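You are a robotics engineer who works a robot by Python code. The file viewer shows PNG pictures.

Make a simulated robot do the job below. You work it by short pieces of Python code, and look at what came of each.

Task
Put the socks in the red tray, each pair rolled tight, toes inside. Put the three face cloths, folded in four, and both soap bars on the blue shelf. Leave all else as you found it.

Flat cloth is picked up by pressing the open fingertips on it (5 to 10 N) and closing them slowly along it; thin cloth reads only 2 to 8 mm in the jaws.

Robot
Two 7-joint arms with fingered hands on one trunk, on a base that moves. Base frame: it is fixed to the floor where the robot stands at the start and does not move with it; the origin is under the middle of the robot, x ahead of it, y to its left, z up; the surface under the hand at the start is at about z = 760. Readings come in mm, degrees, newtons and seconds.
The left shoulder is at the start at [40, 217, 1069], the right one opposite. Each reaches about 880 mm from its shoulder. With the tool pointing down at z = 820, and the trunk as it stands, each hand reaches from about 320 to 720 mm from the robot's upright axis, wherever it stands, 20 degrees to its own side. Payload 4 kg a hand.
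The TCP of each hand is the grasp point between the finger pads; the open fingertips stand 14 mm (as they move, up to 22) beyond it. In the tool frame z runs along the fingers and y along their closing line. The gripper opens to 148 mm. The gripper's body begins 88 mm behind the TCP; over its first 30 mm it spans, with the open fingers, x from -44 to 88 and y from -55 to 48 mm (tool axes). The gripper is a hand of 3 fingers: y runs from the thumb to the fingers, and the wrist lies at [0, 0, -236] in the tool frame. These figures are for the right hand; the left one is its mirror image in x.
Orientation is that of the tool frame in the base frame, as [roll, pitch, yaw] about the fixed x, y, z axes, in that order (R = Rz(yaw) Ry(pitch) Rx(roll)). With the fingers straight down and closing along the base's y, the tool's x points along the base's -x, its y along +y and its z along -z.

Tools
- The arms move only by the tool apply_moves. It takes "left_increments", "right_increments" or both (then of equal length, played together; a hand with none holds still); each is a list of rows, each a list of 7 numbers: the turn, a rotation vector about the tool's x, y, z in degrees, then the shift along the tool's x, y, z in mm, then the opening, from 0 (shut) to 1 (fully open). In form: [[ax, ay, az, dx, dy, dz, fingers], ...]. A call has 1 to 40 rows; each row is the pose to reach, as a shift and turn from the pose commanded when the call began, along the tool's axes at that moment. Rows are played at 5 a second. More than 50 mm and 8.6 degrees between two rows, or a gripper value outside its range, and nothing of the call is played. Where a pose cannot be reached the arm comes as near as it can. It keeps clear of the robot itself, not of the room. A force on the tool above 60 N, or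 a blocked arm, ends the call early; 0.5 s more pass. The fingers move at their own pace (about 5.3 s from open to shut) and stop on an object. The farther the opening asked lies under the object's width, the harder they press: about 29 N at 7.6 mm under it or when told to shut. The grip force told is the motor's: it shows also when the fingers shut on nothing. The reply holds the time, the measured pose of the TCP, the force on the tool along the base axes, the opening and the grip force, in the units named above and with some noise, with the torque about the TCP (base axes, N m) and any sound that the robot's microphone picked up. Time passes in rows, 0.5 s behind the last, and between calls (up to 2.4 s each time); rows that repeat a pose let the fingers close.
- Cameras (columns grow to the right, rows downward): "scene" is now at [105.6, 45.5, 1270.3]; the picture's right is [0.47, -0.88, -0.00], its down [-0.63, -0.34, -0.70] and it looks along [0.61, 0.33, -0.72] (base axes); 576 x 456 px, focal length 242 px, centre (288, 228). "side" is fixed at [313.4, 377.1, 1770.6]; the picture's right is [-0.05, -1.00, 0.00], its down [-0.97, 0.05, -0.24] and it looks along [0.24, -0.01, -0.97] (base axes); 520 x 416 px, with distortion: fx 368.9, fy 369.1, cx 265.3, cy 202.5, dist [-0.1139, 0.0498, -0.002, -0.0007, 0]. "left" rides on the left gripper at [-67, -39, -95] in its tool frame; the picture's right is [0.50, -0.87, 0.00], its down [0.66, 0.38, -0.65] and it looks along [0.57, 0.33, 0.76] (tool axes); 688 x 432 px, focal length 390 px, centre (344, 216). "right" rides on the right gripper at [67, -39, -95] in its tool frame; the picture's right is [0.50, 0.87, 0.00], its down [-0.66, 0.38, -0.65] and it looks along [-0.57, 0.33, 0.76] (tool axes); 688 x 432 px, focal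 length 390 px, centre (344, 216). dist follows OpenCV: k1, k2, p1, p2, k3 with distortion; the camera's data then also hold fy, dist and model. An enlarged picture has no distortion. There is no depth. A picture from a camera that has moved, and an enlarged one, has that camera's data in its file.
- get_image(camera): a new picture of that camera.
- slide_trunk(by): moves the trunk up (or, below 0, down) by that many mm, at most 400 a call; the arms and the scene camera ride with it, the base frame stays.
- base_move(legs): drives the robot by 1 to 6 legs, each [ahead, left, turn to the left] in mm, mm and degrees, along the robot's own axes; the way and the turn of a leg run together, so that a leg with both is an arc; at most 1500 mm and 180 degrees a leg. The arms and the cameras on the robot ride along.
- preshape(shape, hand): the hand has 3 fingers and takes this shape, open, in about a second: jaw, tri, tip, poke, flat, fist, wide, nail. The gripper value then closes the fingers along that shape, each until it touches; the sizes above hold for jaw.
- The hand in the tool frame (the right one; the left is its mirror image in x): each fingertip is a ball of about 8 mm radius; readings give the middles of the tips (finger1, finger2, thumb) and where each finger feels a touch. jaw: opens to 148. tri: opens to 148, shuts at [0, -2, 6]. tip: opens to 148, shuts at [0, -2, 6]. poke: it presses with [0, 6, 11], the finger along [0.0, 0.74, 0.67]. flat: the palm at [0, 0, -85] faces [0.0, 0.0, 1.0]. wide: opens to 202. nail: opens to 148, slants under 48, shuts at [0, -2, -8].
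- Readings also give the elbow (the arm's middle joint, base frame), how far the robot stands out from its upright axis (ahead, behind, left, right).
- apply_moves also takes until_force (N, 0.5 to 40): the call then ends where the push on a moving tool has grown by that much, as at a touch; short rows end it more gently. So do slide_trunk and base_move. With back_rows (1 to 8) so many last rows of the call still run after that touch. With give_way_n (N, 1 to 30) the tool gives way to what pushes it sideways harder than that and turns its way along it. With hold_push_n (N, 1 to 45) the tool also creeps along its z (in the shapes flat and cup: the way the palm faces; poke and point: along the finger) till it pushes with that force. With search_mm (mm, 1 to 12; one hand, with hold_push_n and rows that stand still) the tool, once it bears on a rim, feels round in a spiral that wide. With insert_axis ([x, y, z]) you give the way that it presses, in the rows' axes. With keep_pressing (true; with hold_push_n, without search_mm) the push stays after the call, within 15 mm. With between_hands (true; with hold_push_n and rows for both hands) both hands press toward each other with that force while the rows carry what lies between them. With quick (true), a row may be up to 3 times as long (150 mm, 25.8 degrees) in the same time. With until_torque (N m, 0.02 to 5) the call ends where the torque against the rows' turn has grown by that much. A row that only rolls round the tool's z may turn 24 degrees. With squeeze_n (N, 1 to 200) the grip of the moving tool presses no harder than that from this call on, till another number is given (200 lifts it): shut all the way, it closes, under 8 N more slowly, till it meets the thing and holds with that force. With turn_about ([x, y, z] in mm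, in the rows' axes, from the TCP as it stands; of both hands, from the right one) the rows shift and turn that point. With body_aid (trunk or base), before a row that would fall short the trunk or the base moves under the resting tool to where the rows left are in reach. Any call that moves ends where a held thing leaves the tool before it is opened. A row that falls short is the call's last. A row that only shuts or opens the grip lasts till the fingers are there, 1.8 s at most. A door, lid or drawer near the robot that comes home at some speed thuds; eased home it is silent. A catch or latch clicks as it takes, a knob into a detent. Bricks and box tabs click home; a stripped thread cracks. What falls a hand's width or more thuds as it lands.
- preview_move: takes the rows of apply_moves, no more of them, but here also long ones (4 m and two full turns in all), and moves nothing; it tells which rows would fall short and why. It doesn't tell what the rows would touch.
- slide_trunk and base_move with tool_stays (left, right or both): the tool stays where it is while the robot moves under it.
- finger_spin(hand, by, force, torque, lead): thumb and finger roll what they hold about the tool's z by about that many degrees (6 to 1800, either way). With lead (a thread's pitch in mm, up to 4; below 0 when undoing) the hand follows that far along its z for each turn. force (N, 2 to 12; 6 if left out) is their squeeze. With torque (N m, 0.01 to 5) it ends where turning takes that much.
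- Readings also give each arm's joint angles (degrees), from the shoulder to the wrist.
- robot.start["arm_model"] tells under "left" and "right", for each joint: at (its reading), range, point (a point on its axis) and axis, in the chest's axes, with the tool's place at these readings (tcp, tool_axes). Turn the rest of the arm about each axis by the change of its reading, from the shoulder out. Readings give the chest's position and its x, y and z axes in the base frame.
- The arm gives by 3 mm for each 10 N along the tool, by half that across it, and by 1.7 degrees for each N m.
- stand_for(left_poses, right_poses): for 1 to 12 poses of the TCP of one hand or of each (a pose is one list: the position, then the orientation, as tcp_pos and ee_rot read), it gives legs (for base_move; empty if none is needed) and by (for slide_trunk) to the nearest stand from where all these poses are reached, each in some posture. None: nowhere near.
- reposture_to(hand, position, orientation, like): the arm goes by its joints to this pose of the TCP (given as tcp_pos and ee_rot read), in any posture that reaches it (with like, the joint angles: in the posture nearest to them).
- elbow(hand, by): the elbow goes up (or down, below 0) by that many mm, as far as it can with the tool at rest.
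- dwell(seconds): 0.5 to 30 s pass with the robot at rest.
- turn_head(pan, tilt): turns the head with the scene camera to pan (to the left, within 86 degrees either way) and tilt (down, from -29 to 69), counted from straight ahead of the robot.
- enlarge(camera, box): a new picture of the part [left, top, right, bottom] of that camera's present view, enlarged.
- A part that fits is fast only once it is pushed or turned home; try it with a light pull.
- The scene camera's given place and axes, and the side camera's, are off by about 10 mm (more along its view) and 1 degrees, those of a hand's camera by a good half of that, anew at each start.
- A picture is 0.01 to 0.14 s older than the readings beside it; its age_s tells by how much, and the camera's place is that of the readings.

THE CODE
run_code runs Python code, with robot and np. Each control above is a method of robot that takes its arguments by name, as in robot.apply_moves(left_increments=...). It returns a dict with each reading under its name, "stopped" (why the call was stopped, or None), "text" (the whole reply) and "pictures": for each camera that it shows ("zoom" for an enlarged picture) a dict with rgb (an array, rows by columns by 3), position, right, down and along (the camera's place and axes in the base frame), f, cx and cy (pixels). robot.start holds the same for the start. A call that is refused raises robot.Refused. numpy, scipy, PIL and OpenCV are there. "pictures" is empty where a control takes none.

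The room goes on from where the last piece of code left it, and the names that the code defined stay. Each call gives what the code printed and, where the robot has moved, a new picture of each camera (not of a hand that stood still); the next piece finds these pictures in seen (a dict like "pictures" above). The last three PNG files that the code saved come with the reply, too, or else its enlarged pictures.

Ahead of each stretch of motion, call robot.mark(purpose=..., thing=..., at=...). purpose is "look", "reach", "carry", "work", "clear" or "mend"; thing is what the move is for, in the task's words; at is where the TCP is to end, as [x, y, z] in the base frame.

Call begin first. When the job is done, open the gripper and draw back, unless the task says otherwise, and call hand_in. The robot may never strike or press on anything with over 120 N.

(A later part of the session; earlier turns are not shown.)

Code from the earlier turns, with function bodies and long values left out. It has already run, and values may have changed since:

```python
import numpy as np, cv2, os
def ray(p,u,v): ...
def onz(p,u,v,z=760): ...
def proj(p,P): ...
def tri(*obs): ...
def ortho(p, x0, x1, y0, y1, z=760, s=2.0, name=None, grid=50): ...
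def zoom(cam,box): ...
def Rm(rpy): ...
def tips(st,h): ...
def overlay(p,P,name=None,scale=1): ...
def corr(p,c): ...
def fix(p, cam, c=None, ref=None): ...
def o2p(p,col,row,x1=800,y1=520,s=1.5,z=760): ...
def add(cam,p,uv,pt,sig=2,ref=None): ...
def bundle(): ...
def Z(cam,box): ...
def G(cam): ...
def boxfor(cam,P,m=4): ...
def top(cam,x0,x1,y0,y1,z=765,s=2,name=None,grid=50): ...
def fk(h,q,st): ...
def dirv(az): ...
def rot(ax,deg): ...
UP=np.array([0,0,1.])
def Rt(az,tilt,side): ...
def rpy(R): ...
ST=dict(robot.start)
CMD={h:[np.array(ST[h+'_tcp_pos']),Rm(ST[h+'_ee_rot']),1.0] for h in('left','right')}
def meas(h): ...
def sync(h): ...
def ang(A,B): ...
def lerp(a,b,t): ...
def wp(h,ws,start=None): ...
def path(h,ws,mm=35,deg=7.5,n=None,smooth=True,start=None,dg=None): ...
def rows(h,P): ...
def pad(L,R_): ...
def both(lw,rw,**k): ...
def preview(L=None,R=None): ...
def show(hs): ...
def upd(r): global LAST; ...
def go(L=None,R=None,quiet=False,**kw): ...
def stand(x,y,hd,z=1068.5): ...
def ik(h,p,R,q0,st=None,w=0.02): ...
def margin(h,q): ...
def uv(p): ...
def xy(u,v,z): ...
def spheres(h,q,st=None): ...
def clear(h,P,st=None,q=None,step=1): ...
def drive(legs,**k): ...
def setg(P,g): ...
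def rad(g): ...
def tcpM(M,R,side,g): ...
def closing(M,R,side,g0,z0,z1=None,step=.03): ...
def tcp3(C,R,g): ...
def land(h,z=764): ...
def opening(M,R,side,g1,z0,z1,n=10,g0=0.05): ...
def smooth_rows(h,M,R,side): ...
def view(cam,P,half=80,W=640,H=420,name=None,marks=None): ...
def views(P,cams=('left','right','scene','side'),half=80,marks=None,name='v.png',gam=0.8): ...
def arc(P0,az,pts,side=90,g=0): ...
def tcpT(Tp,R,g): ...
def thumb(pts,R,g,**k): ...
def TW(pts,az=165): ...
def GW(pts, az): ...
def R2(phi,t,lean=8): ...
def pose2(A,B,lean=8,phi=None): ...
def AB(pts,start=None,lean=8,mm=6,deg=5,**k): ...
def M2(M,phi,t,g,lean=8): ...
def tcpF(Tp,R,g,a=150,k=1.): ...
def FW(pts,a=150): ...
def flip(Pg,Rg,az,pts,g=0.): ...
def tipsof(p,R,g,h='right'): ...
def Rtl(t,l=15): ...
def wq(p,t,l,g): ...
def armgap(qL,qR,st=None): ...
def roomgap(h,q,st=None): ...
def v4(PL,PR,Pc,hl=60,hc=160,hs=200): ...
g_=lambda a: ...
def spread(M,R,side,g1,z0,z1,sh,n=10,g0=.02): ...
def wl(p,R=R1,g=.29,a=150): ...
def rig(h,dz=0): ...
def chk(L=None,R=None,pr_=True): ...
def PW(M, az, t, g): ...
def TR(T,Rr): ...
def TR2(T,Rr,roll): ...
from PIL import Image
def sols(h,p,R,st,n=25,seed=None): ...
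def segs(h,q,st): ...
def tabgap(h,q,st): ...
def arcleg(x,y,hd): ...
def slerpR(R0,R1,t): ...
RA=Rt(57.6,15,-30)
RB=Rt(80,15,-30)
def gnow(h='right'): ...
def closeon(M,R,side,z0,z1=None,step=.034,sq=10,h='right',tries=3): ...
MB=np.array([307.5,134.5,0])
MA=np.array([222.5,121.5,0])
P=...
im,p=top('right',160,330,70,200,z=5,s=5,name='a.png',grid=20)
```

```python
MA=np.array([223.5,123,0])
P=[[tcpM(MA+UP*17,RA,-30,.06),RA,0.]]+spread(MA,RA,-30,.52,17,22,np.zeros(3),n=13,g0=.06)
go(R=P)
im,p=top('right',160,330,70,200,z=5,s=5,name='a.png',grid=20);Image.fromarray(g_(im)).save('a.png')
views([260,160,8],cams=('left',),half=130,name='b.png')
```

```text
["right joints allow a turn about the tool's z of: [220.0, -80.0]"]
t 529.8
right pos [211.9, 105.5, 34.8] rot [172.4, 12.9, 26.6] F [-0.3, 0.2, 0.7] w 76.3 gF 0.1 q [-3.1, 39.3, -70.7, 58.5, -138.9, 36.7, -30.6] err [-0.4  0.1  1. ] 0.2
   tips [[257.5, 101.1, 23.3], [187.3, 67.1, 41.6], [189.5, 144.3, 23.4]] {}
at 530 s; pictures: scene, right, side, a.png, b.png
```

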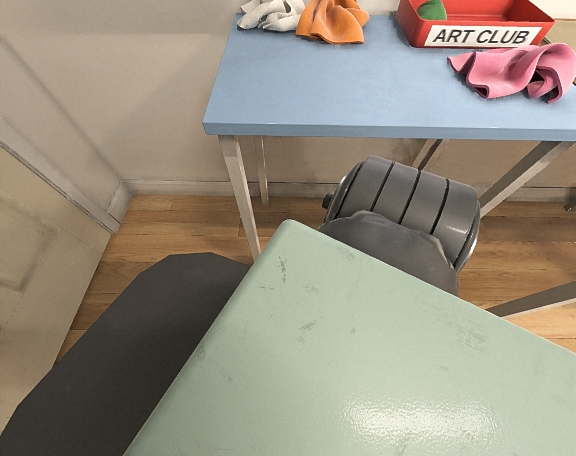

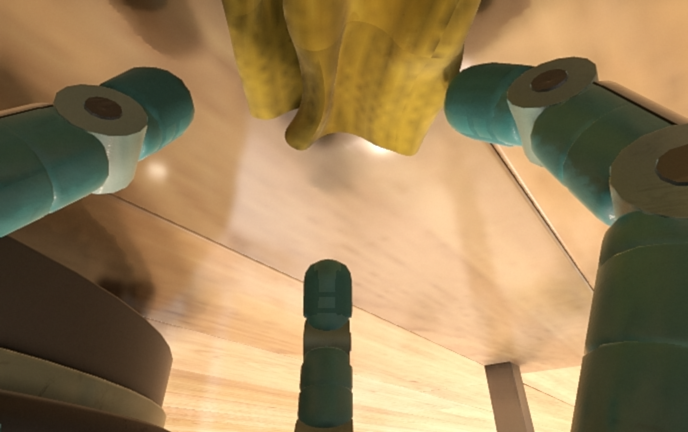

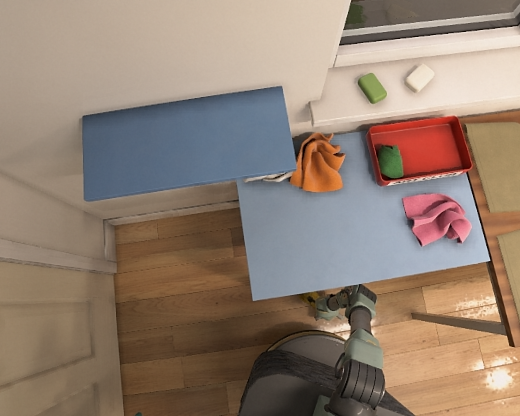

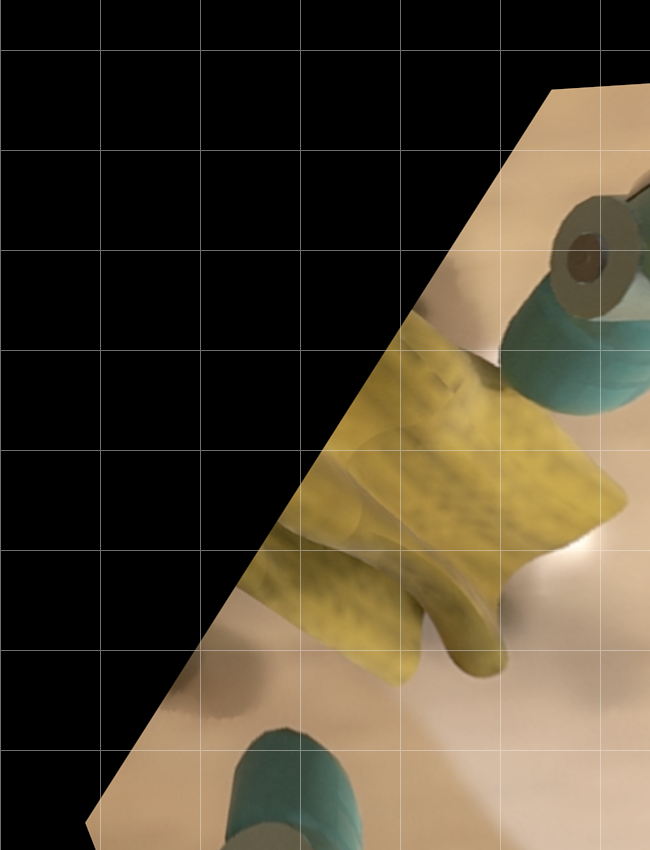

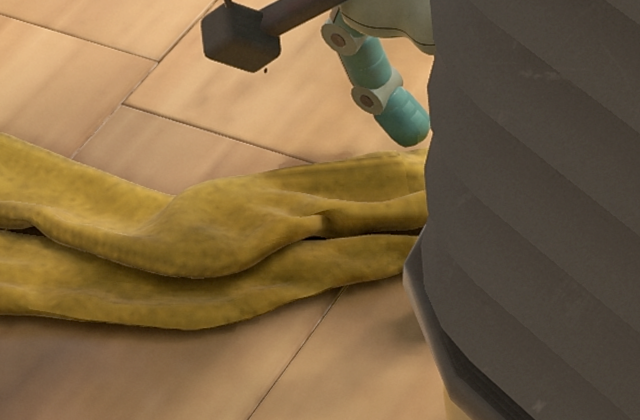

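```python
MA=np.array([214.5,108.7,0])+27*dirv(57.6)+4*dirv(-32.4)
P=path('right',[(tcpM(MA+UP*21,RA,-30,.55),RA,.56),(tcpM(MA+UP*9.0,RA,-30,.56),RA,.56)],mm=5,dg=.036,smooth=False)
robot.mark(purpose='mend',thing='both yellow sock cuffs on the floor',at=tcpM(MA+UP*9,RA,-30,.1).round().tolist())
go(R=P,quiet=True);show(['right'])
views(MA+UP*8,cams=('right',),half=70,name='a.png')
closeon(MA,RA,-30,9.0,8.3)
views(MA+UP*8,cams=('right',),half=70,name='b.png')
```

```text
right pos [219.5, 110.7, 22.4] rot [172.4, 13.0, 26.6] F [-0.4, -0.5, 1.5] w 81.8 gF 0.1 q [-1.4, 36.8, -71.1, 51.8, -132.2, 34.7, -37.2] err [-0.9  0.2  1.2] 0.2
   tips [[266.0, 106.4, 10.1], [192.9, 70.1, 28.8], [195.3, 152.2, 10.2]] {}
STOPPED stopped in row 12 (right hand): the held thing left the tool; the commanded pose is now the measured one off: []
right pos [230.1, 125.7, 16.1] rot [172.4, 13.0, 26.6] F [0.1, -0.8, 2.4] w 15.4 gF 5.0 q [1.0, 34.9, -71.2, 46.8, -127.0, 34.9, -43.4] err [-0.  -0.2  0.5] 0.2
   tips [[239.0, 124.3, 10.8], [224.4, 117.7, 14.5], [223.3, 137.2, 10.2]] {}
at 536 s; pictures: scene, right, side, a.png, b.png
```

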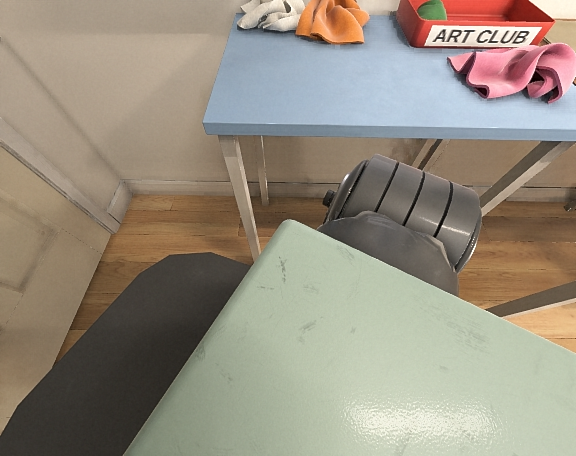

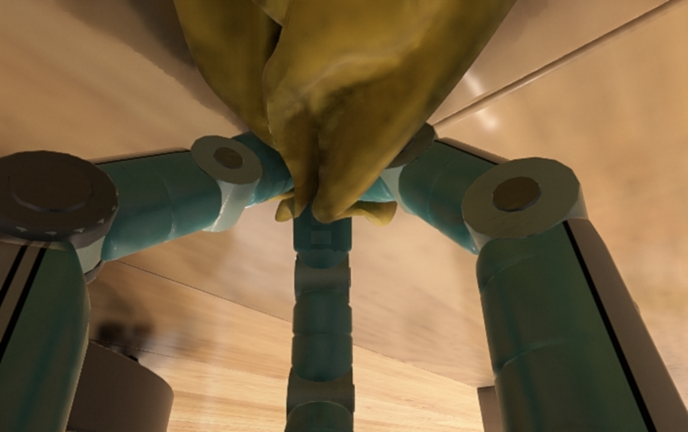

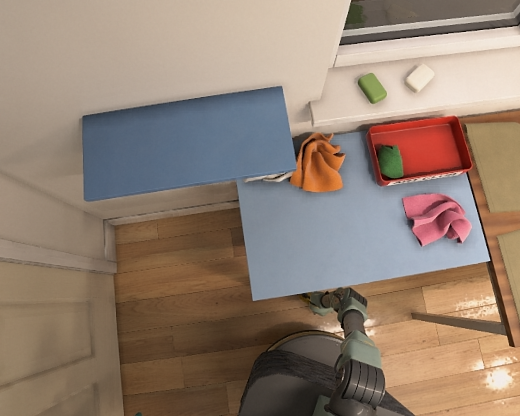

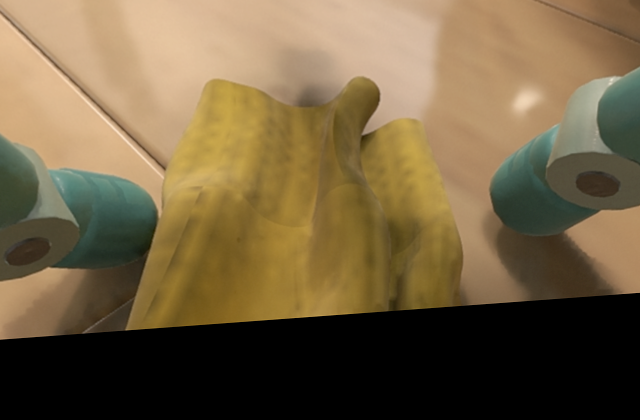

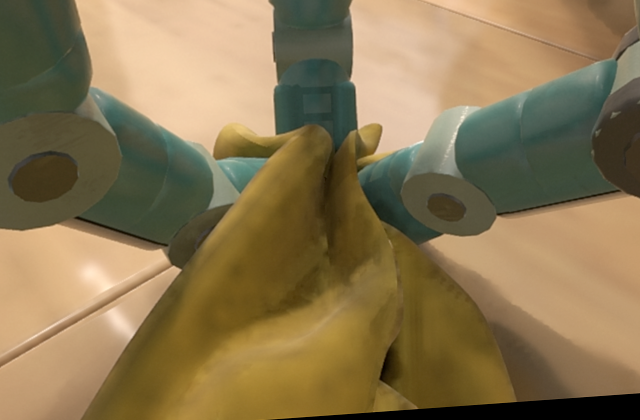

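```python
M2=MA+22*dirv(57.6)+UP*68
P=path('right',[(tcpM(MA+UP*30+3*dirv(57.6),RA,-30,.07),RA,0.),(tcpM(M2,RA,-30,.07),RA,0.)],mm=9)
go(R=P)
views(M2-UP*15,cams=('right','left'),half=80,name='b.png');print(ST['right_elbow'],tabgap('right',np.array(ST['right_joint angles']),ST))
```

```text
["right joints allow a turn about the tool's z of: [240.0, -220.0]", 'stopped in row 3 (right hand): the held thing left the tool; the commanded pose is now the measured one']
STOPPED stopped in row 3 (right hand): the held thing left the tool; the commanded pose is now the measured one off: [('right', array([ -9.6, -15.2, -37.4]), np.float64(0.1))]
t 537.1
right pos [232.0, 128.7, 38.1] rot [172.3, 12.9, 26.6] F [-0.2, -1.0, 0.5] w 8.1 gF 0.1 q [0.5, 39.9, -71.8, 57.3, -134.3, 38.4, -35.1] err [-0.  -0.1  0.1] 0.0
   tips [[243.0, 126.3, 30.5], [226.3, 119.2, 34.9], [225.1, 139.4, 30.9]] {}
[280.0, 97.0, 534.0] (78, 'upper', 'table')
at 537 s; pictures: scene, right, side, b.png
```

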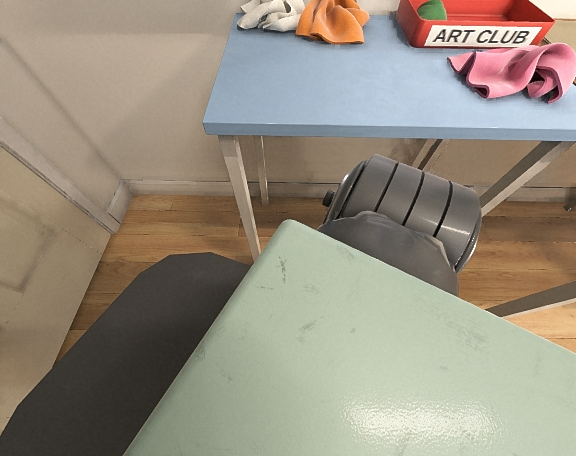

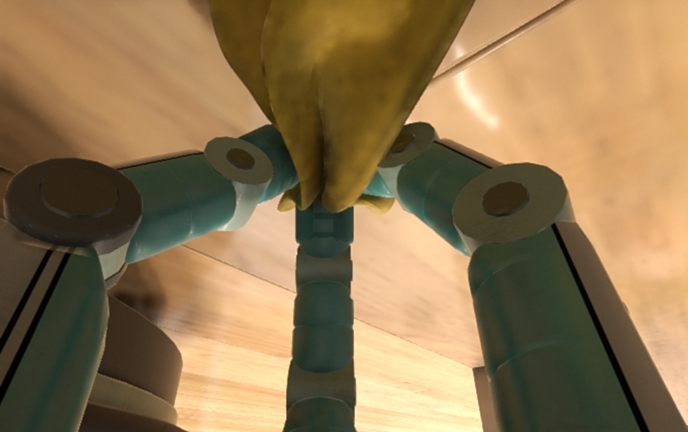

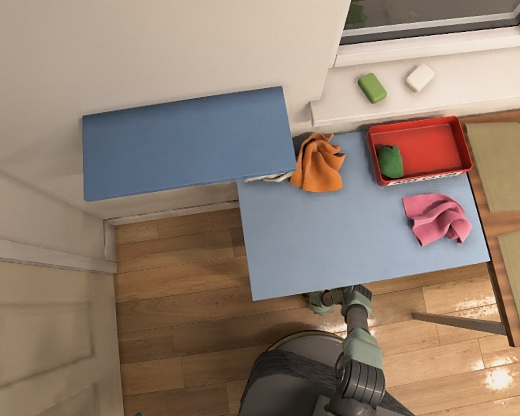

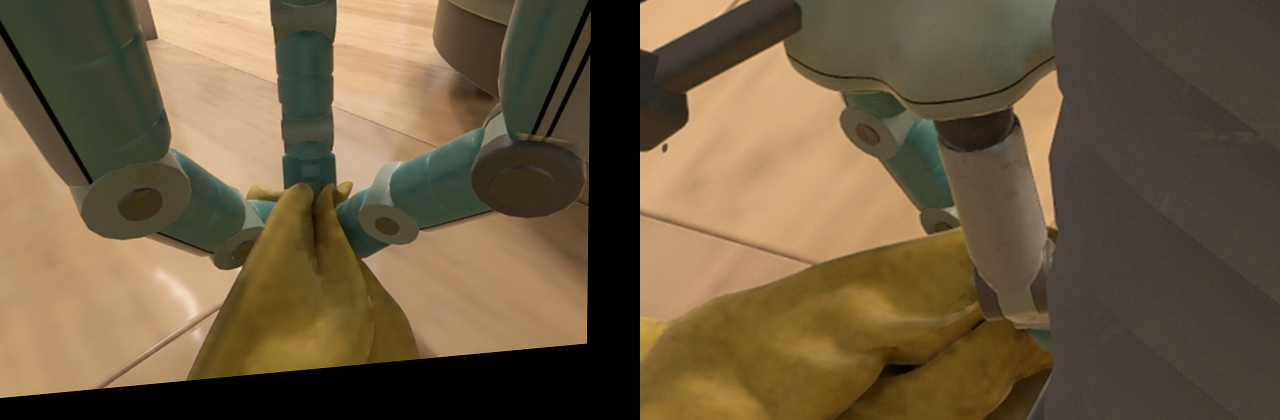

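```python
p0=CMD['right'][0].copy();CMD['right'][2]=0.
P=[[p0,RA,0.],[p0,RA,0.]]+path('right',[(tcpM(M2,RA,-30,.07),RA,0.)],mm=9)
go(R=P)
views(M2-UP*15,cams=('right','left'),half=80,name='b.png');print(ST['right_elbow'],tabgap('right',np.array(ST['right_joint angles']),ST))
```

```text
["right joints allow a turn about the tool's z of: [230.0, -220.0]"]
t 539.3
right pos [241.5, 143.6, 75.4] rot [172.3, 12.9, 26.6] F [-0.2, -0.6, 0.1] w 0.0 gF 9.7 q [1.3, 46.5, -72.1, 70.3, -140.2, 44.6, -28.9] err [-0.1 -0.3 -0.1] 0.1
   tips [[250.7, 140.8, 66.5], [237.4, 136.0, 69.6], [235.4, 151.7, 65.9]] {}
[312.0, 88.0, 560.0] (54, 'upper', 'table')
at 539 s; pictures: scene, right, side, b.png
```

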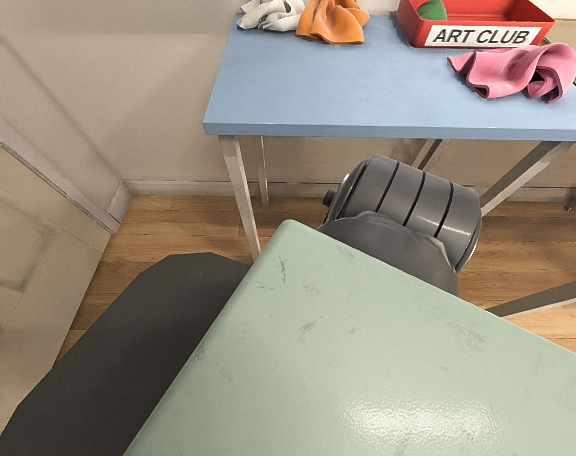

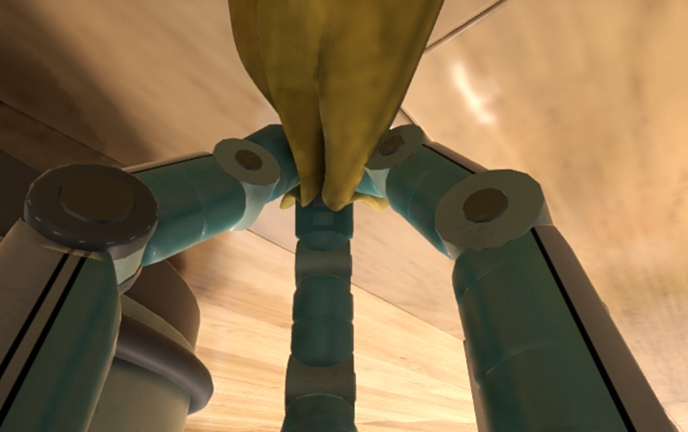

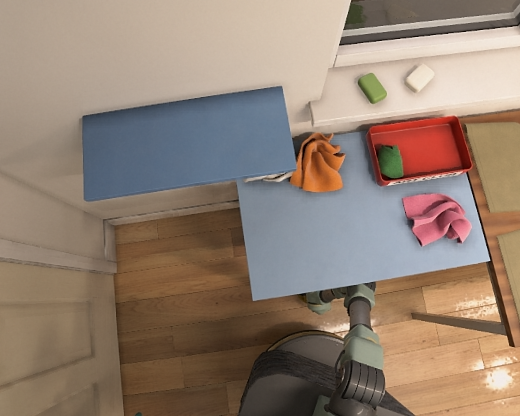

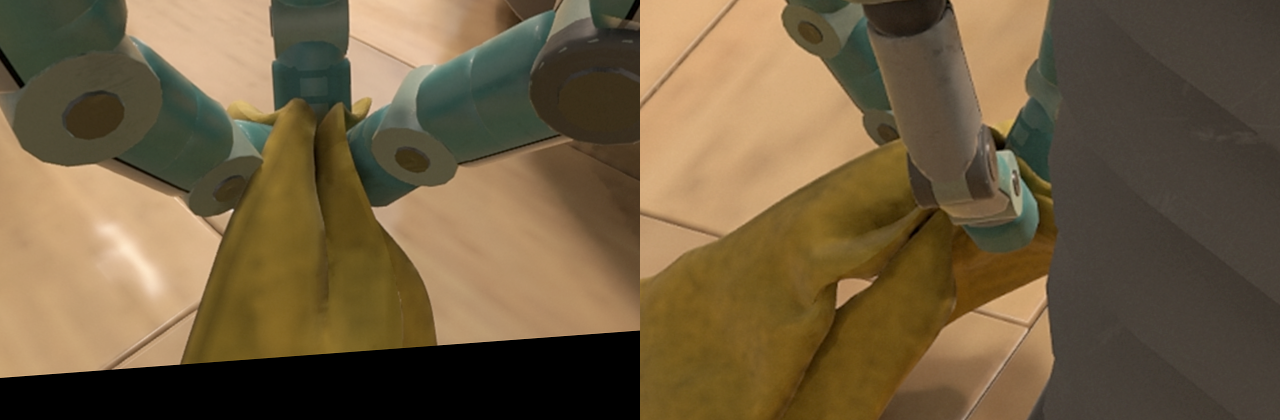

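```python
robot.mark(purpose='mend',thing='yellow socks, up from the floor',at=[115,135,312])
drive([arcleg(-262,205,67.6)])
r=robot.slide_trunk(by=237);upd(r);sync('right');sync('left');print(r['stopped']);show(['right']);print(ST['right_elbow'])
p=np.array(ST['right_tcp_pos'])
views(p-UP*130,cams=('left','side'),half=230,name='b.png')
```

```text
None [-261.8, 205.4, 67.6] [-261.6, 206.3, 831.3]
None
right pos [114.7, 135.5, 312.1] rot [172.4, 12.9, 26.6] F [-1.1, -0.4, 1.3] w 0.0 gF 9.6 q [1.3, 46.5, -71.9, 70.4, -140.3, 44.7, -28.9] err [-0.1 -0.   0.3] 0.0
   tips [[123.9, 132.7, 303.2], [110.6, 128.0, 306.3], [108.6, 143.6, 302.7]] {}
[185.0, 79.0, 797.0]
at 547 s; pictures: scene, right, left, side, b.png
```

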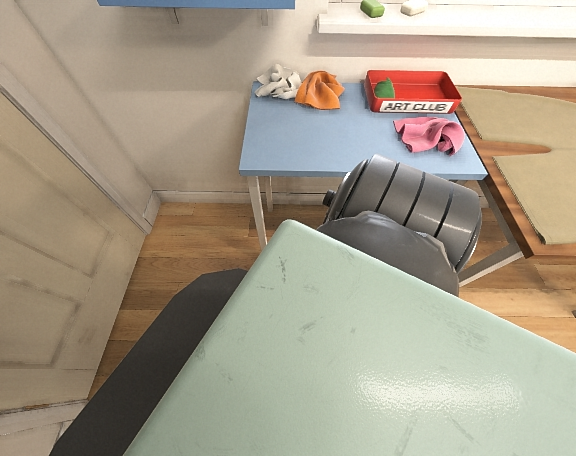

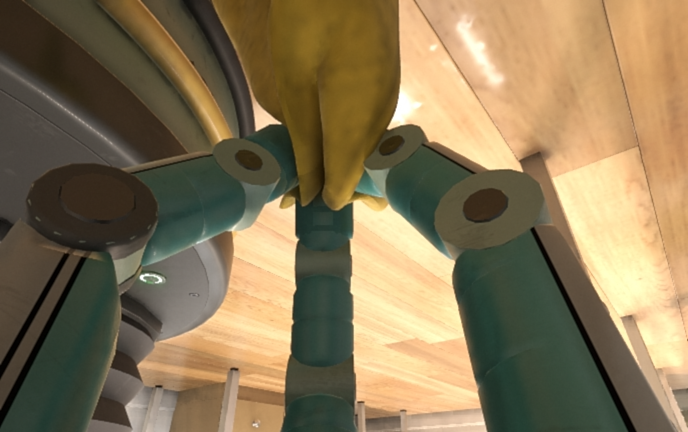

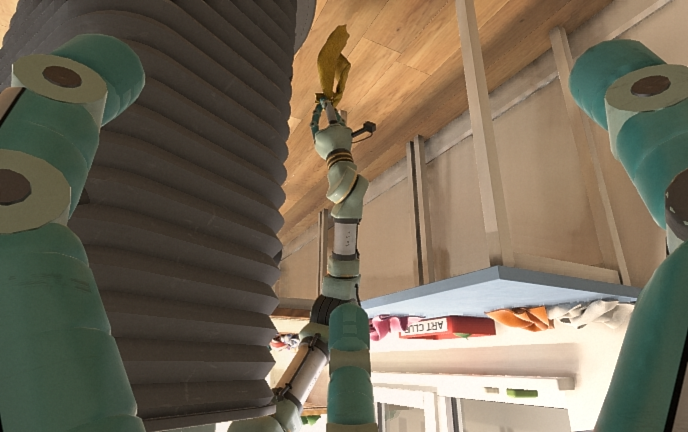

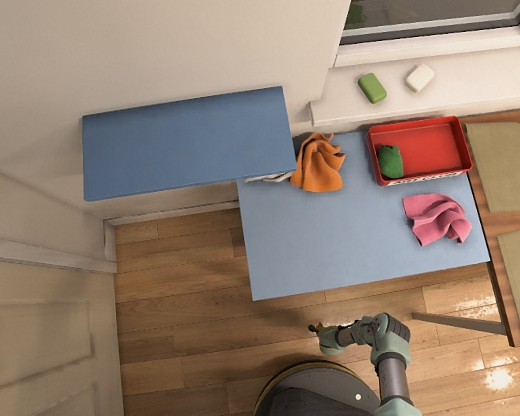

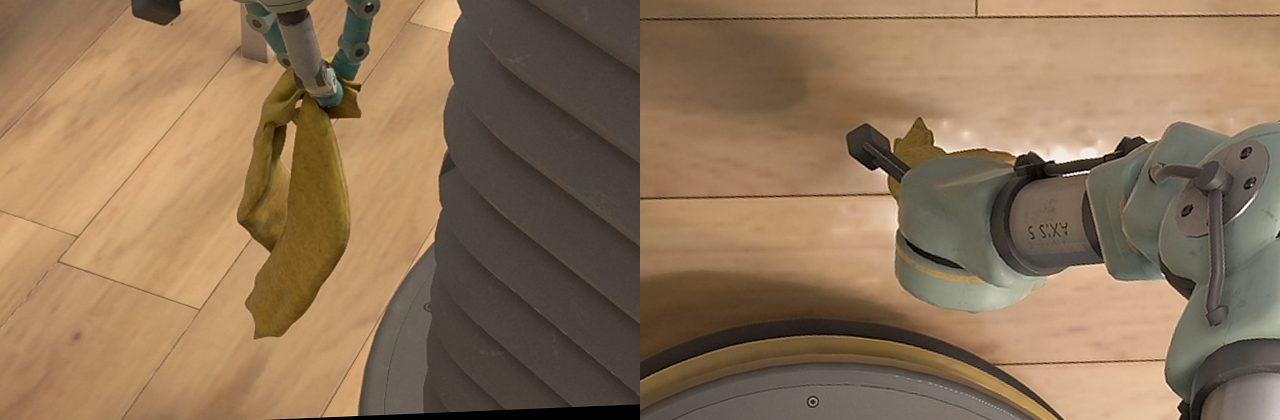

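```python
q=view('left',p-UP*120,half=120,W=700,H=900);Image.fromarray(g_(q['rgb'])).save('a.png')
b=np.array([*ST['robot x, y, heading'][:2],0]);hd=ST['robot x, y, heading'][2]
q0=np.array(ST['right_joint angles'])
for rel,rr,azr in ((0,385,200),(-15,385,200),(-30,390,200)):
  pT=b+rr*dirv(hd+rel)+UP*830;RT=Rt(hd+azr,8,-30)
  for seed in ([90,30,-95,135,-130,100,110],):
    qT,e=ik('right',pT,RT,seed);print('target',qT.round(),e,fk('right',qT,ST)[2][3].round())
    for t in np.linspace(0,1,9):
        q=q0+(qT-q0)*t;P_,R_,pts,ax=fk('right',q,ST)
        print('  ',P_.round(),'r',round(np.hypot(*(P_-b)[:2])),'wr',round(np.hypot(*(pts[5]-b)[:2])),'tilt',round(np.degrees(np.arccos(-R_[2,2]))),'el',pts[3].round(),tabgap('right',q,ST))
```

```text
target [  84.   15.  -84.  121. -141.  118.  164.] 0.010059626623773077 [ 153.  463. 1033.]
   [115. 135. 313.] r 383 wr 410 tilt 15 el [187.  78. 796.] (76, 'upper', 'table')
   [ 72. 261. 339.] r 338 wr 393 tilt 14 el [188. 132. 787.] (67, 'upper', 'table')
   [ 30. 371. 391.] r 336 wr 399 tilt 16 el [190. 190. 789.] (60, 'upper', 'table')
   [ -9. 460. 460.] r 359 wr 416 tilt 18 el [191. 249. 804.] (57, 'upper', 'table')
   [-44. 524. 540.] r 386 wr 430 tilt 18 el [191. 305. 830.] (63, 'upper', 'table')
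   [-74. 562. 622.] r 403 wr 433 tilt 17 el [187. 357. 868.] (85, 'upper', 'table')
   [-97. 578. 700.] r 407 wr 421 tilt 13 el [180. 402. 916.] (122, 'upper', 'table')
   [-111.  576.  770.] r 400 wr 394 tilt 9 el [169. 438. 971.] (175, 'upper', 'table')
   [-115.  561.  830.] r 385 wr 354 tilt 8 el [ 153.  463. 1033.] (239, 'upper', 'table')
target [  84.   32.  -84.  133. -138.  116.  161.] 0.010049780267635817 [ 235.  391. 1037.]
   [115. 135. 313.] r 383 wr 410 tilt 15 el [187.  78. 796.] (76, 'upper', 'table')
   [ 86. 256. 347.] r 351 wr 403 tilt 14 el [198. 127. 795.] (61, 'upper', 'table')
   [ 57. 360. 402.] r 354 wr 414 tilt 15 el [208. 176. 804.] (48, 'upper', 'table')
   [ 30. 441. 474.] r 375 wr 429 tilt 16 el [218. 225. 823.] (43, 'upper', 'table')
   [  5. 496. 553.] r 395 wr 440 tilt 17 el [227. 270. 850.] (51, 'upper', 'table')
   [-15. 527. 633.] r 406 wr 439 tilt 15 el [233. 311. 887.] (75, 'upper', 'table')
   [-28. 537. 707.] r 406 wr 424 tilt 13 el [237. 346. 931.] (113, 'upper', 'table')
   [-33. 530. 774.] r 397 wr 396 tilt 9 el [238. 373. 981.] (160, 'upper', 'table')
   [-28. 511. 830.] r 385 wr 359 tilt 8 el [ 235.  391. 1037.] (214, 'upper', 'table')
target [  85.   51.  -85.  143. -134.  111.  156.] 2.4778161389600446 [ 296.  288. 1048.]
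   [115. 135. 313.] r 383 wr 410 tilt 15 el [187.  78. 796.] (76, 'upper', 'table')
   [103. 251. 354.] r 368 wr 416 tilt 13 el [207. 121. 805.] (55, 'upper', 'table')
   [ 90. 346. 414.] r 379 wr 432 tilt 13 el [227. 162. 823.] (42, 'upper', 'table')
   [ 75. 418. 488.] r 398 wr 449 tilt 14 el [245. 198. 848.] (43, 'upper', 'table')
   [ 61. 464. 567.] r 414 wr 457 tilt 15 el [261. 230. 880.] (61, 'upper', 'table')
   [ 49. 487. 645.] r 419 wr 453 tilt 14 el [274. 255. 917.] (92, 'upper', 'table')
   [ 42. 488. 717.] r 415 wr 436 tilt 12 el [284. 274. 959.] (131, 'upper', 'table')
   [ 41. 472. 779.] r 403 wr 408 tilt 8 el [ 292.  285. 1003.] (174, 'upper', 'table')
   [ 48. 445. 830.] r 391 wr 373 tilt 7 el [ 296.  288. 1048.] (199, 'upper', 'shelf')
at 547 s; pictures: a.png
```

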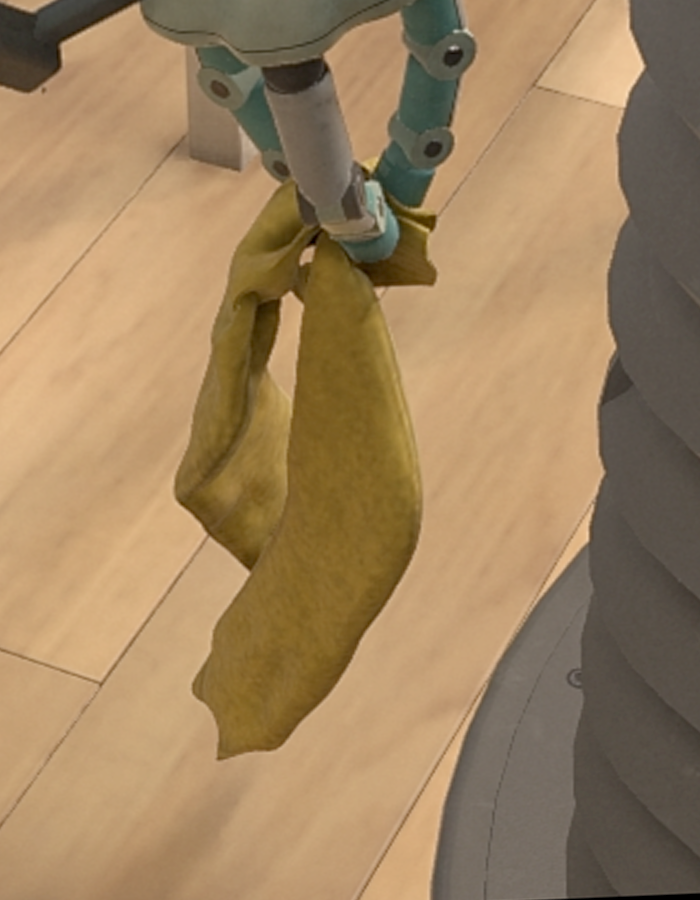

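```python
for bx,by,h_ in ((-100,130,10),(-100,130,0),(-100,130,-8),(-100,90,5)):
  st2=stand(bx,by,h_);print('base',bx,by,h_)
  for seed in ([90,20,-90,125,-140,115,160],[115,0,-125,135,-140,100,160]):
    q=np.array(seed,float)
    for p_,az,t in (([285,133,810],190,0),([385,150,795],196,0),([415,190,790],215,5),([509,209,785],219,10)):
        q,e=ik('right',np.array(p_,float),Rt(az,t,-30),q,st2)
        print('   ',q.round(),round(e,1),end='')
    print()
```

```text
base -100 130 10
    [  76.   24.  -78.  123. -143.  127.  171.] 0.0    [  78.   22.  -81.  100. -140.  119.  150.] 0.0    [  80.   18.  -83.   93. -139.  111.  133.] 0.0    [  80.   13.  -82.   71. -137.  101.  117.] 0.0
    [  76.   24.  -78.  123. -143.  127.  171.] 0.0    [  78.   22.  -81.  100. -140.  119.  150.] 0.0    [  80.   18.  -83.   93. -139.  111.  133.] 0.0    [  80.   13.  -82.   71. -137.  101.  117.] 0.0
base -100 130 0
    [  82.   14.  -85.  114. -135.  118.  170.] 0.0    [  83.   10.  -88.   90. -132.  111.  148.] 0.0    [  84.    5.  -90.   82. -131.  103.  130.] 0.0    [  83.   -3.  -88.   55. -128.   94.  111.] 0.0
    [  83.   14.  -86.  114. -134.  116.  171.] 0.0    [  84.   10.  -89.   90. -131.  110.  149.] 0.0    [  85.    5.  -91.   82. -130.  102.  131.] 0.0    [  84.   -3.  -89.   55. -127.   94.  111.] 0.0
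base -100 130 -8
    [  83.    6.  -87.  108. -135.  116.  165.] 0.0    [  84.   -0.  -89.   81. -131.  110.  142.] 0.0    [  84.   -6.  -90.   73. -130.  102.  124.] 0.0    [  83.  -17.  -88.   38. -127.   93.  101.] 0.0
    [  89.    6.  -94.  108. -125.  105.  171.] 0.0    [  89.   -0.  -96.   81. -121.  101.  147.] 0.0    [  89.   -6.  -97.   73. -121.   95.  128.] 0.0    [  86.  -17.  -95.   38. -117.   89.  103.] 0.0
base -100 90 5
    [  79.   13.  -82.  113. -141.  124.  171.] 0.0    [  81.   10.  -84.   89. -137.  116.  149.] 0.0    [  82.    5.  -86.   81. -136.  107.  131.] 0.0    [  82.   -2.  -84.   55. -134.   97.  113.] 0.0
    [  79.   13.  -82.  113. -141.  124.  171.] 0.0    [  81.   10.  -84.   89. -137.  116.  149.] 0.0    [  82.    5.  -86.   81. -136.  107.  131.] 0.0    [  82.   -2.  -84.   55. -134.   97.  113.] 0.0
at 547 s; pictures: none, as the robot has not moved
```

```python
pT=b+395*dirv(hd-10)+UP*815;RT=Rt(hd+203,6,-30)
qT,e=ik('right',pT,RT,[84,25,-84,128,-139,116,160]);print(qT.round(),e)
print([(round(np.hypot(*(fk('right',q0+(qT-q0)*t,ST)[0]-b)[:2])),tabgap('right',q0+(qT-q0)*t,ST)[0]) for t in np.linspace(0,1,9)])
robot.mark(purpose='mend',thing='yellow socks, back to the table',at=[290,133,815])
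r=robot.reposture_to(hand='right',position=pT.tolist(),orientation=list(rpy(RT)),like=qT.tolist());upd(r);sync('right');print(r['stopped'])
r=robot.turn_head(pan=-6,tilt=50);upd(r);show(['right'])
p=np.array(ST['right_tcp_pos'])
views(p-UP*120,cams=('left','scene'),half=220,name='b.png')
```

```text
[  83.   27.  -85.  125. -138.  115.  157.] 0.0010657614146061972
[(383, 76), (348, 63), (349, 52), (369, 47), (392, 52), (407, 73), (411, 109), (406, 155), (395, 210)]
None
right pos [-50.0, 539.7, 815.2] rot [177.1, 5.1, -119.6] F [0.3, 0.2, -0.1] w 0.0 gF 9.7 q [81.9, 27.1, -83.7, 126.3, -139.3, 116.5, 156.1] err [ 0.   0.  -0.1] 0.1
   tips [[-57.9, 532.5, 806.0], [-52.5, 546.2, 807.9], [-40.4, 534.8, 806.5]] {}
at 554 s; pictures: scene, right, side, b.png
```

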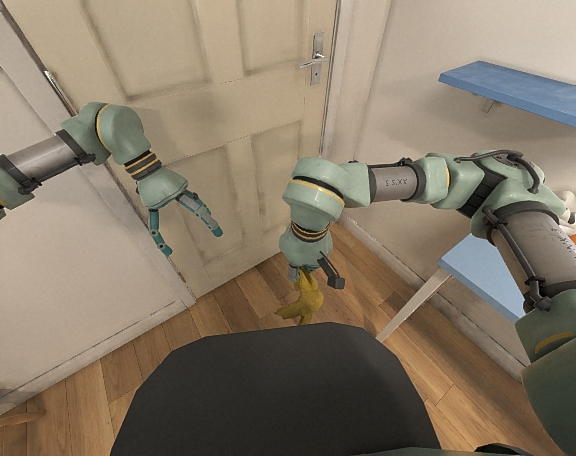

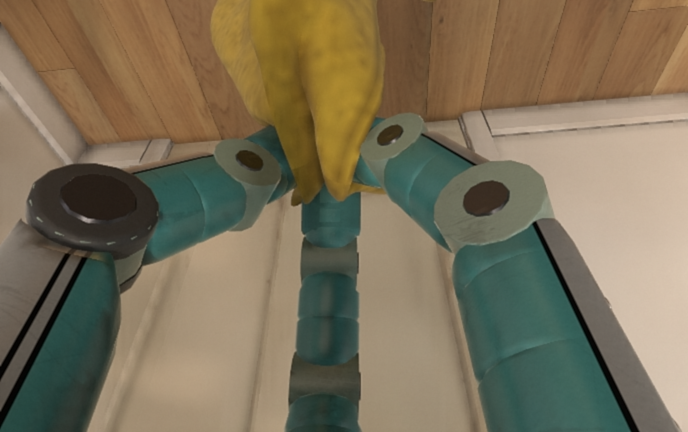

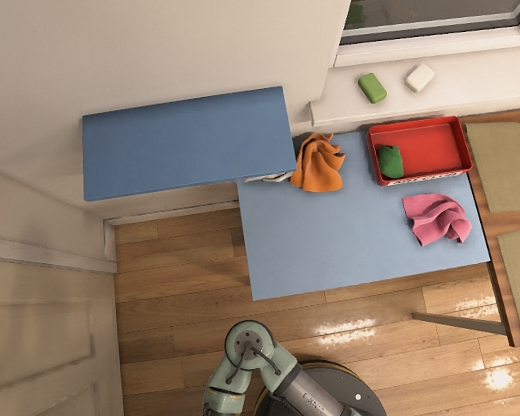

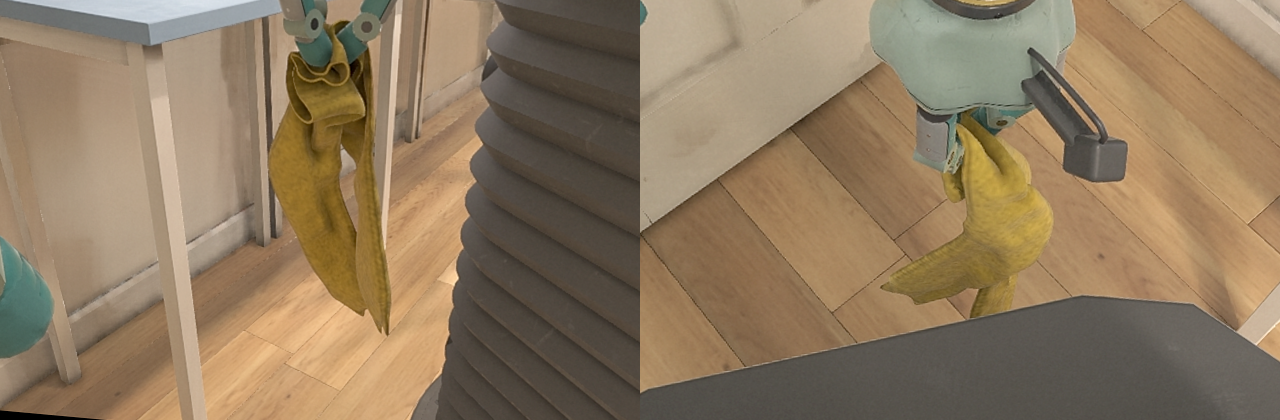

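```python
drive([arcleg(-115,150,8)])
show(['right','left']);p=np.array(ST['right_tcp_pos'])
views(p-UP*100,cams=('left','scene','side'),half=200,name='b.png')
```

```text
None [-118.5, 152.5, 8.7] [-112.2, 153.0, 1067.6]
right pos [279.9, 142.3, 815.3] rot [177.1, 5.1, -178.6] F [-0.1, 0.2, -0.5] w 0.0 gF 9.5 q [81.9, 27.1, -83.7, 126.4, -139.3, 116.5, 156.2] err [0. 0. 0.] 0.0
   tips [[268.3, 144.0, 806.4], [282.1, 148.8, 807.5], [280.4, 131.6, 806.8]] {}
left pos [353.5, 376.4, 844.8] rot [165.2, -23.8, -82.9] F [-0.6, 0.0, 0.3] w 132.2 gF 0.1 q [84.1, 38.6, -82.2, 85.2, -101.7, 106.5, 8.0] err [0. 0. 0.] 0.0
   tips [[308.9, 432.1, 821.1], [323.6, 314.1, 874.4], [424.5, 375.8, 821.5]] {}
at 561 s; pictures: scene, right, left, side, b.png
```

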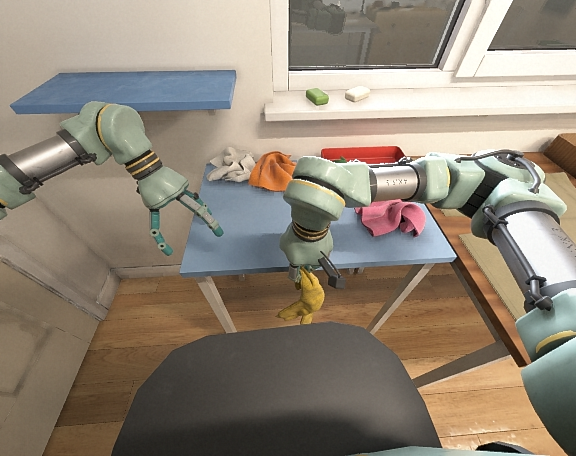

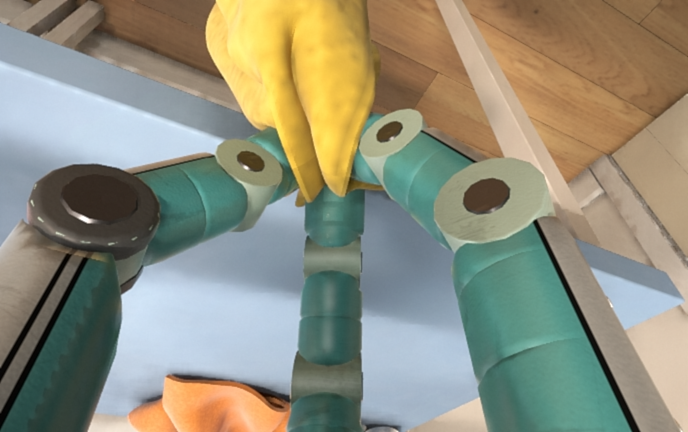

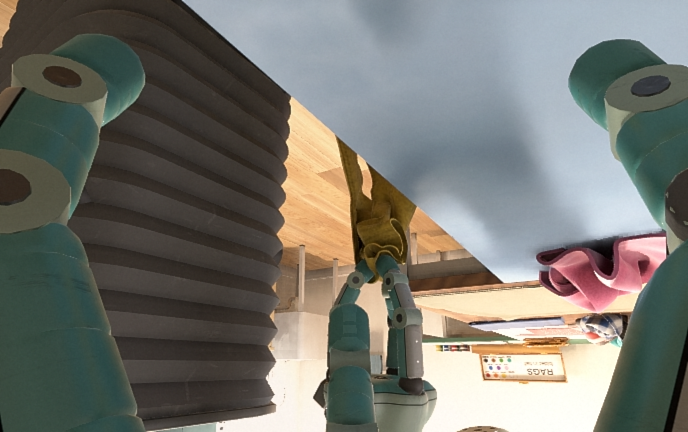

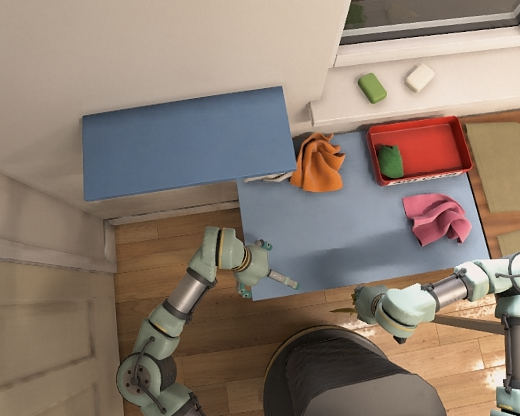

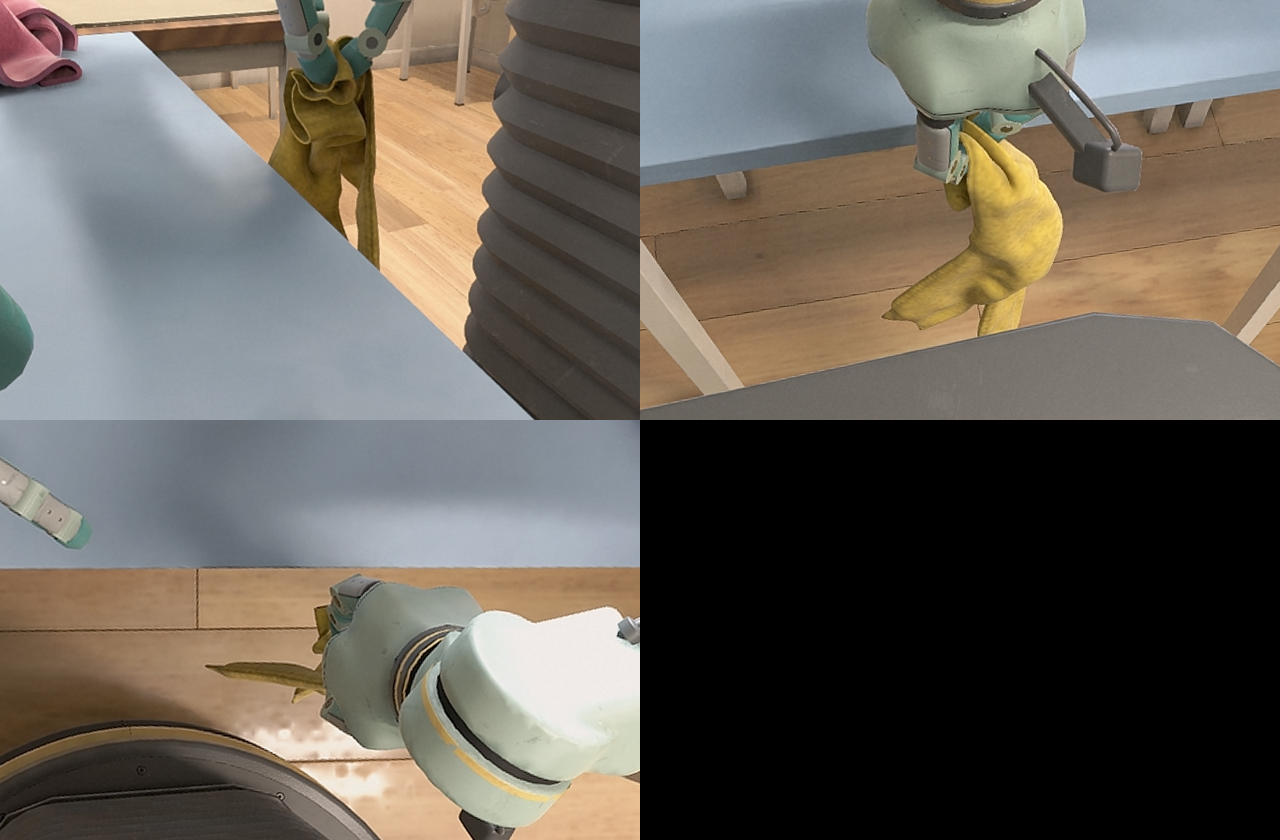

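```python
P=path('right',[(np.array([310,140,815.]),Rt(202,6,-30),0.),(np.array([350,165,810.]),Rt(200,6,-30),0.),(np.array([385,185,803.]),Rt(200,6,-30),0.)],mm=12,deg=4)
r=preview(R=P);chk(R=P)
robot.mark(purpose='mend',thing='yellow socks, drawn flat onto the table',at=[510,220,790])
if 'every row' in r['text']:
    go(R=P)
    views([325,160,750],cams=('left','scene','side','right'),half=130,name='b.png')
```

```text
every row is in reach
right fingertips at the last pose, as now bent (base frame): [[374.0, 189.0, 794.0], [388.0, 190.0, 796.0], [384.0, 174.0, 794.0]]
arms (138, 'palm', 'palm', 9) room (99, '', '', 'right', 0) qL [  84.   39.  -82.   85. -102.  106.    8.] qR [  82.   20.  -84.   99. -139.  112.  150.]
["right joints allow a turn about the tool's z of: [40.0, -340.0]"]
t 563.8
right pos [384.3, 183.6, 802.6] rot [176.8, 5.5, 170.0] F [-0.4, -0.3, 0.7] w 0.0 gF 10.3 q [81.8, 20.4, -83.8, 100.5, -140.0, 112.6, 150.7] err [-0.7 -1.4 -0.4] 0.4
   tips [[373.3, 187.6, 793.7], [387.2, 189.3, 796.6], [382.8, 173.1, 794.1]] {}
at 564 s; pictures: scene, right, side, b.png
```

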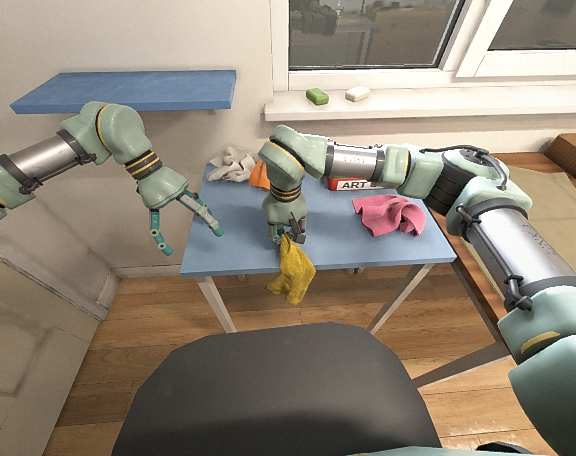

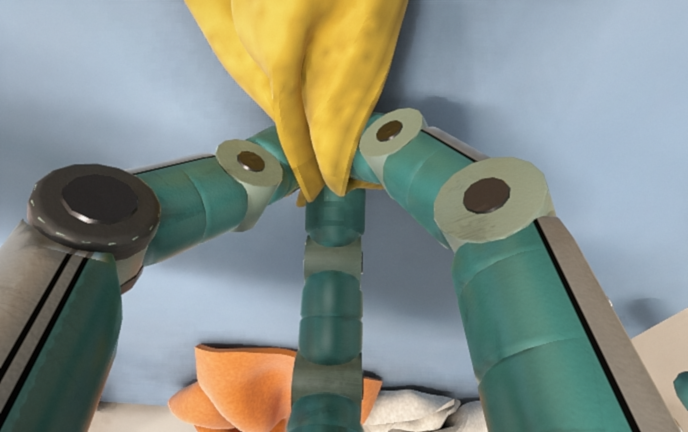

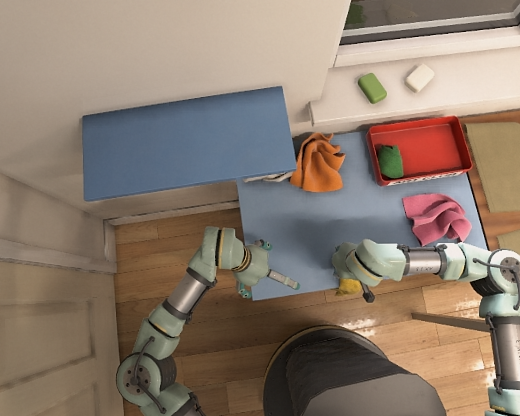

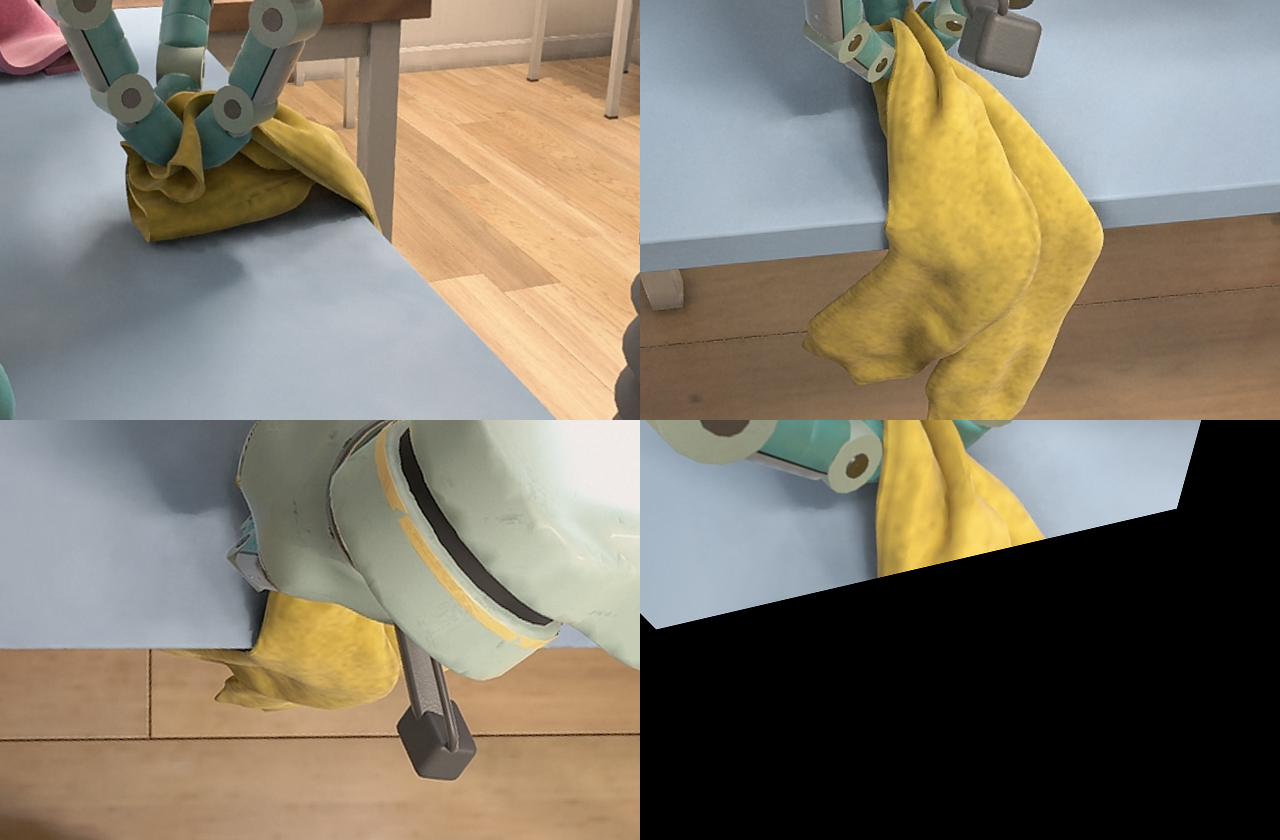

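```python
P=path('right',[(np.array([415,210,798.]),Rt(215,6,-30),0.),(np.array([462,236,793.]),Rt(228,8,-30),0.)],mm=12,deg=4)
r=preview(R=P);chk(R=P)
if 'every row' in r['text']:
    go(R=P)
    views([370,180,760],cams=('left','scene','side','right'),half=140,name='b.png')
```

```text
every row is in reach
right fingertips at the last pose, as now bent (base frame): [[450.0, 234.0, 784.0], [462.0, 242.0, 787.0], [466.0, 226.0, 785.0]]
arms (111, 'palm', 'palm', 8) room (87, 'wrist', 'shelf', 'right', 8) qL [  84.   39.  -82.   85. -102.  106.    8.] qR [  83.   11.  -86.   73. -131.  100.  112.]
["right joints allow a turn about the tool's z of: [80.0, -290.0]"]
t 566.6
right pos [461.7, 235.7, 792.5] rot [176.0, 7.0, -162.1] F [0.2, -0.2, 0.1] w 0.0 gF 10.3 q [83.5, 11.4, -86.1, 74.9, -131.4, 100.2, 113.0] err [-0.3 -0.3 -0.5] 0.2
   tips [[450.3, 234.3, 783.3], [462.1, 242.0, 785.3], [465.5, 225.9, 783.8]] {}
at 568 s; pictures: scene, right, side, b.png
```

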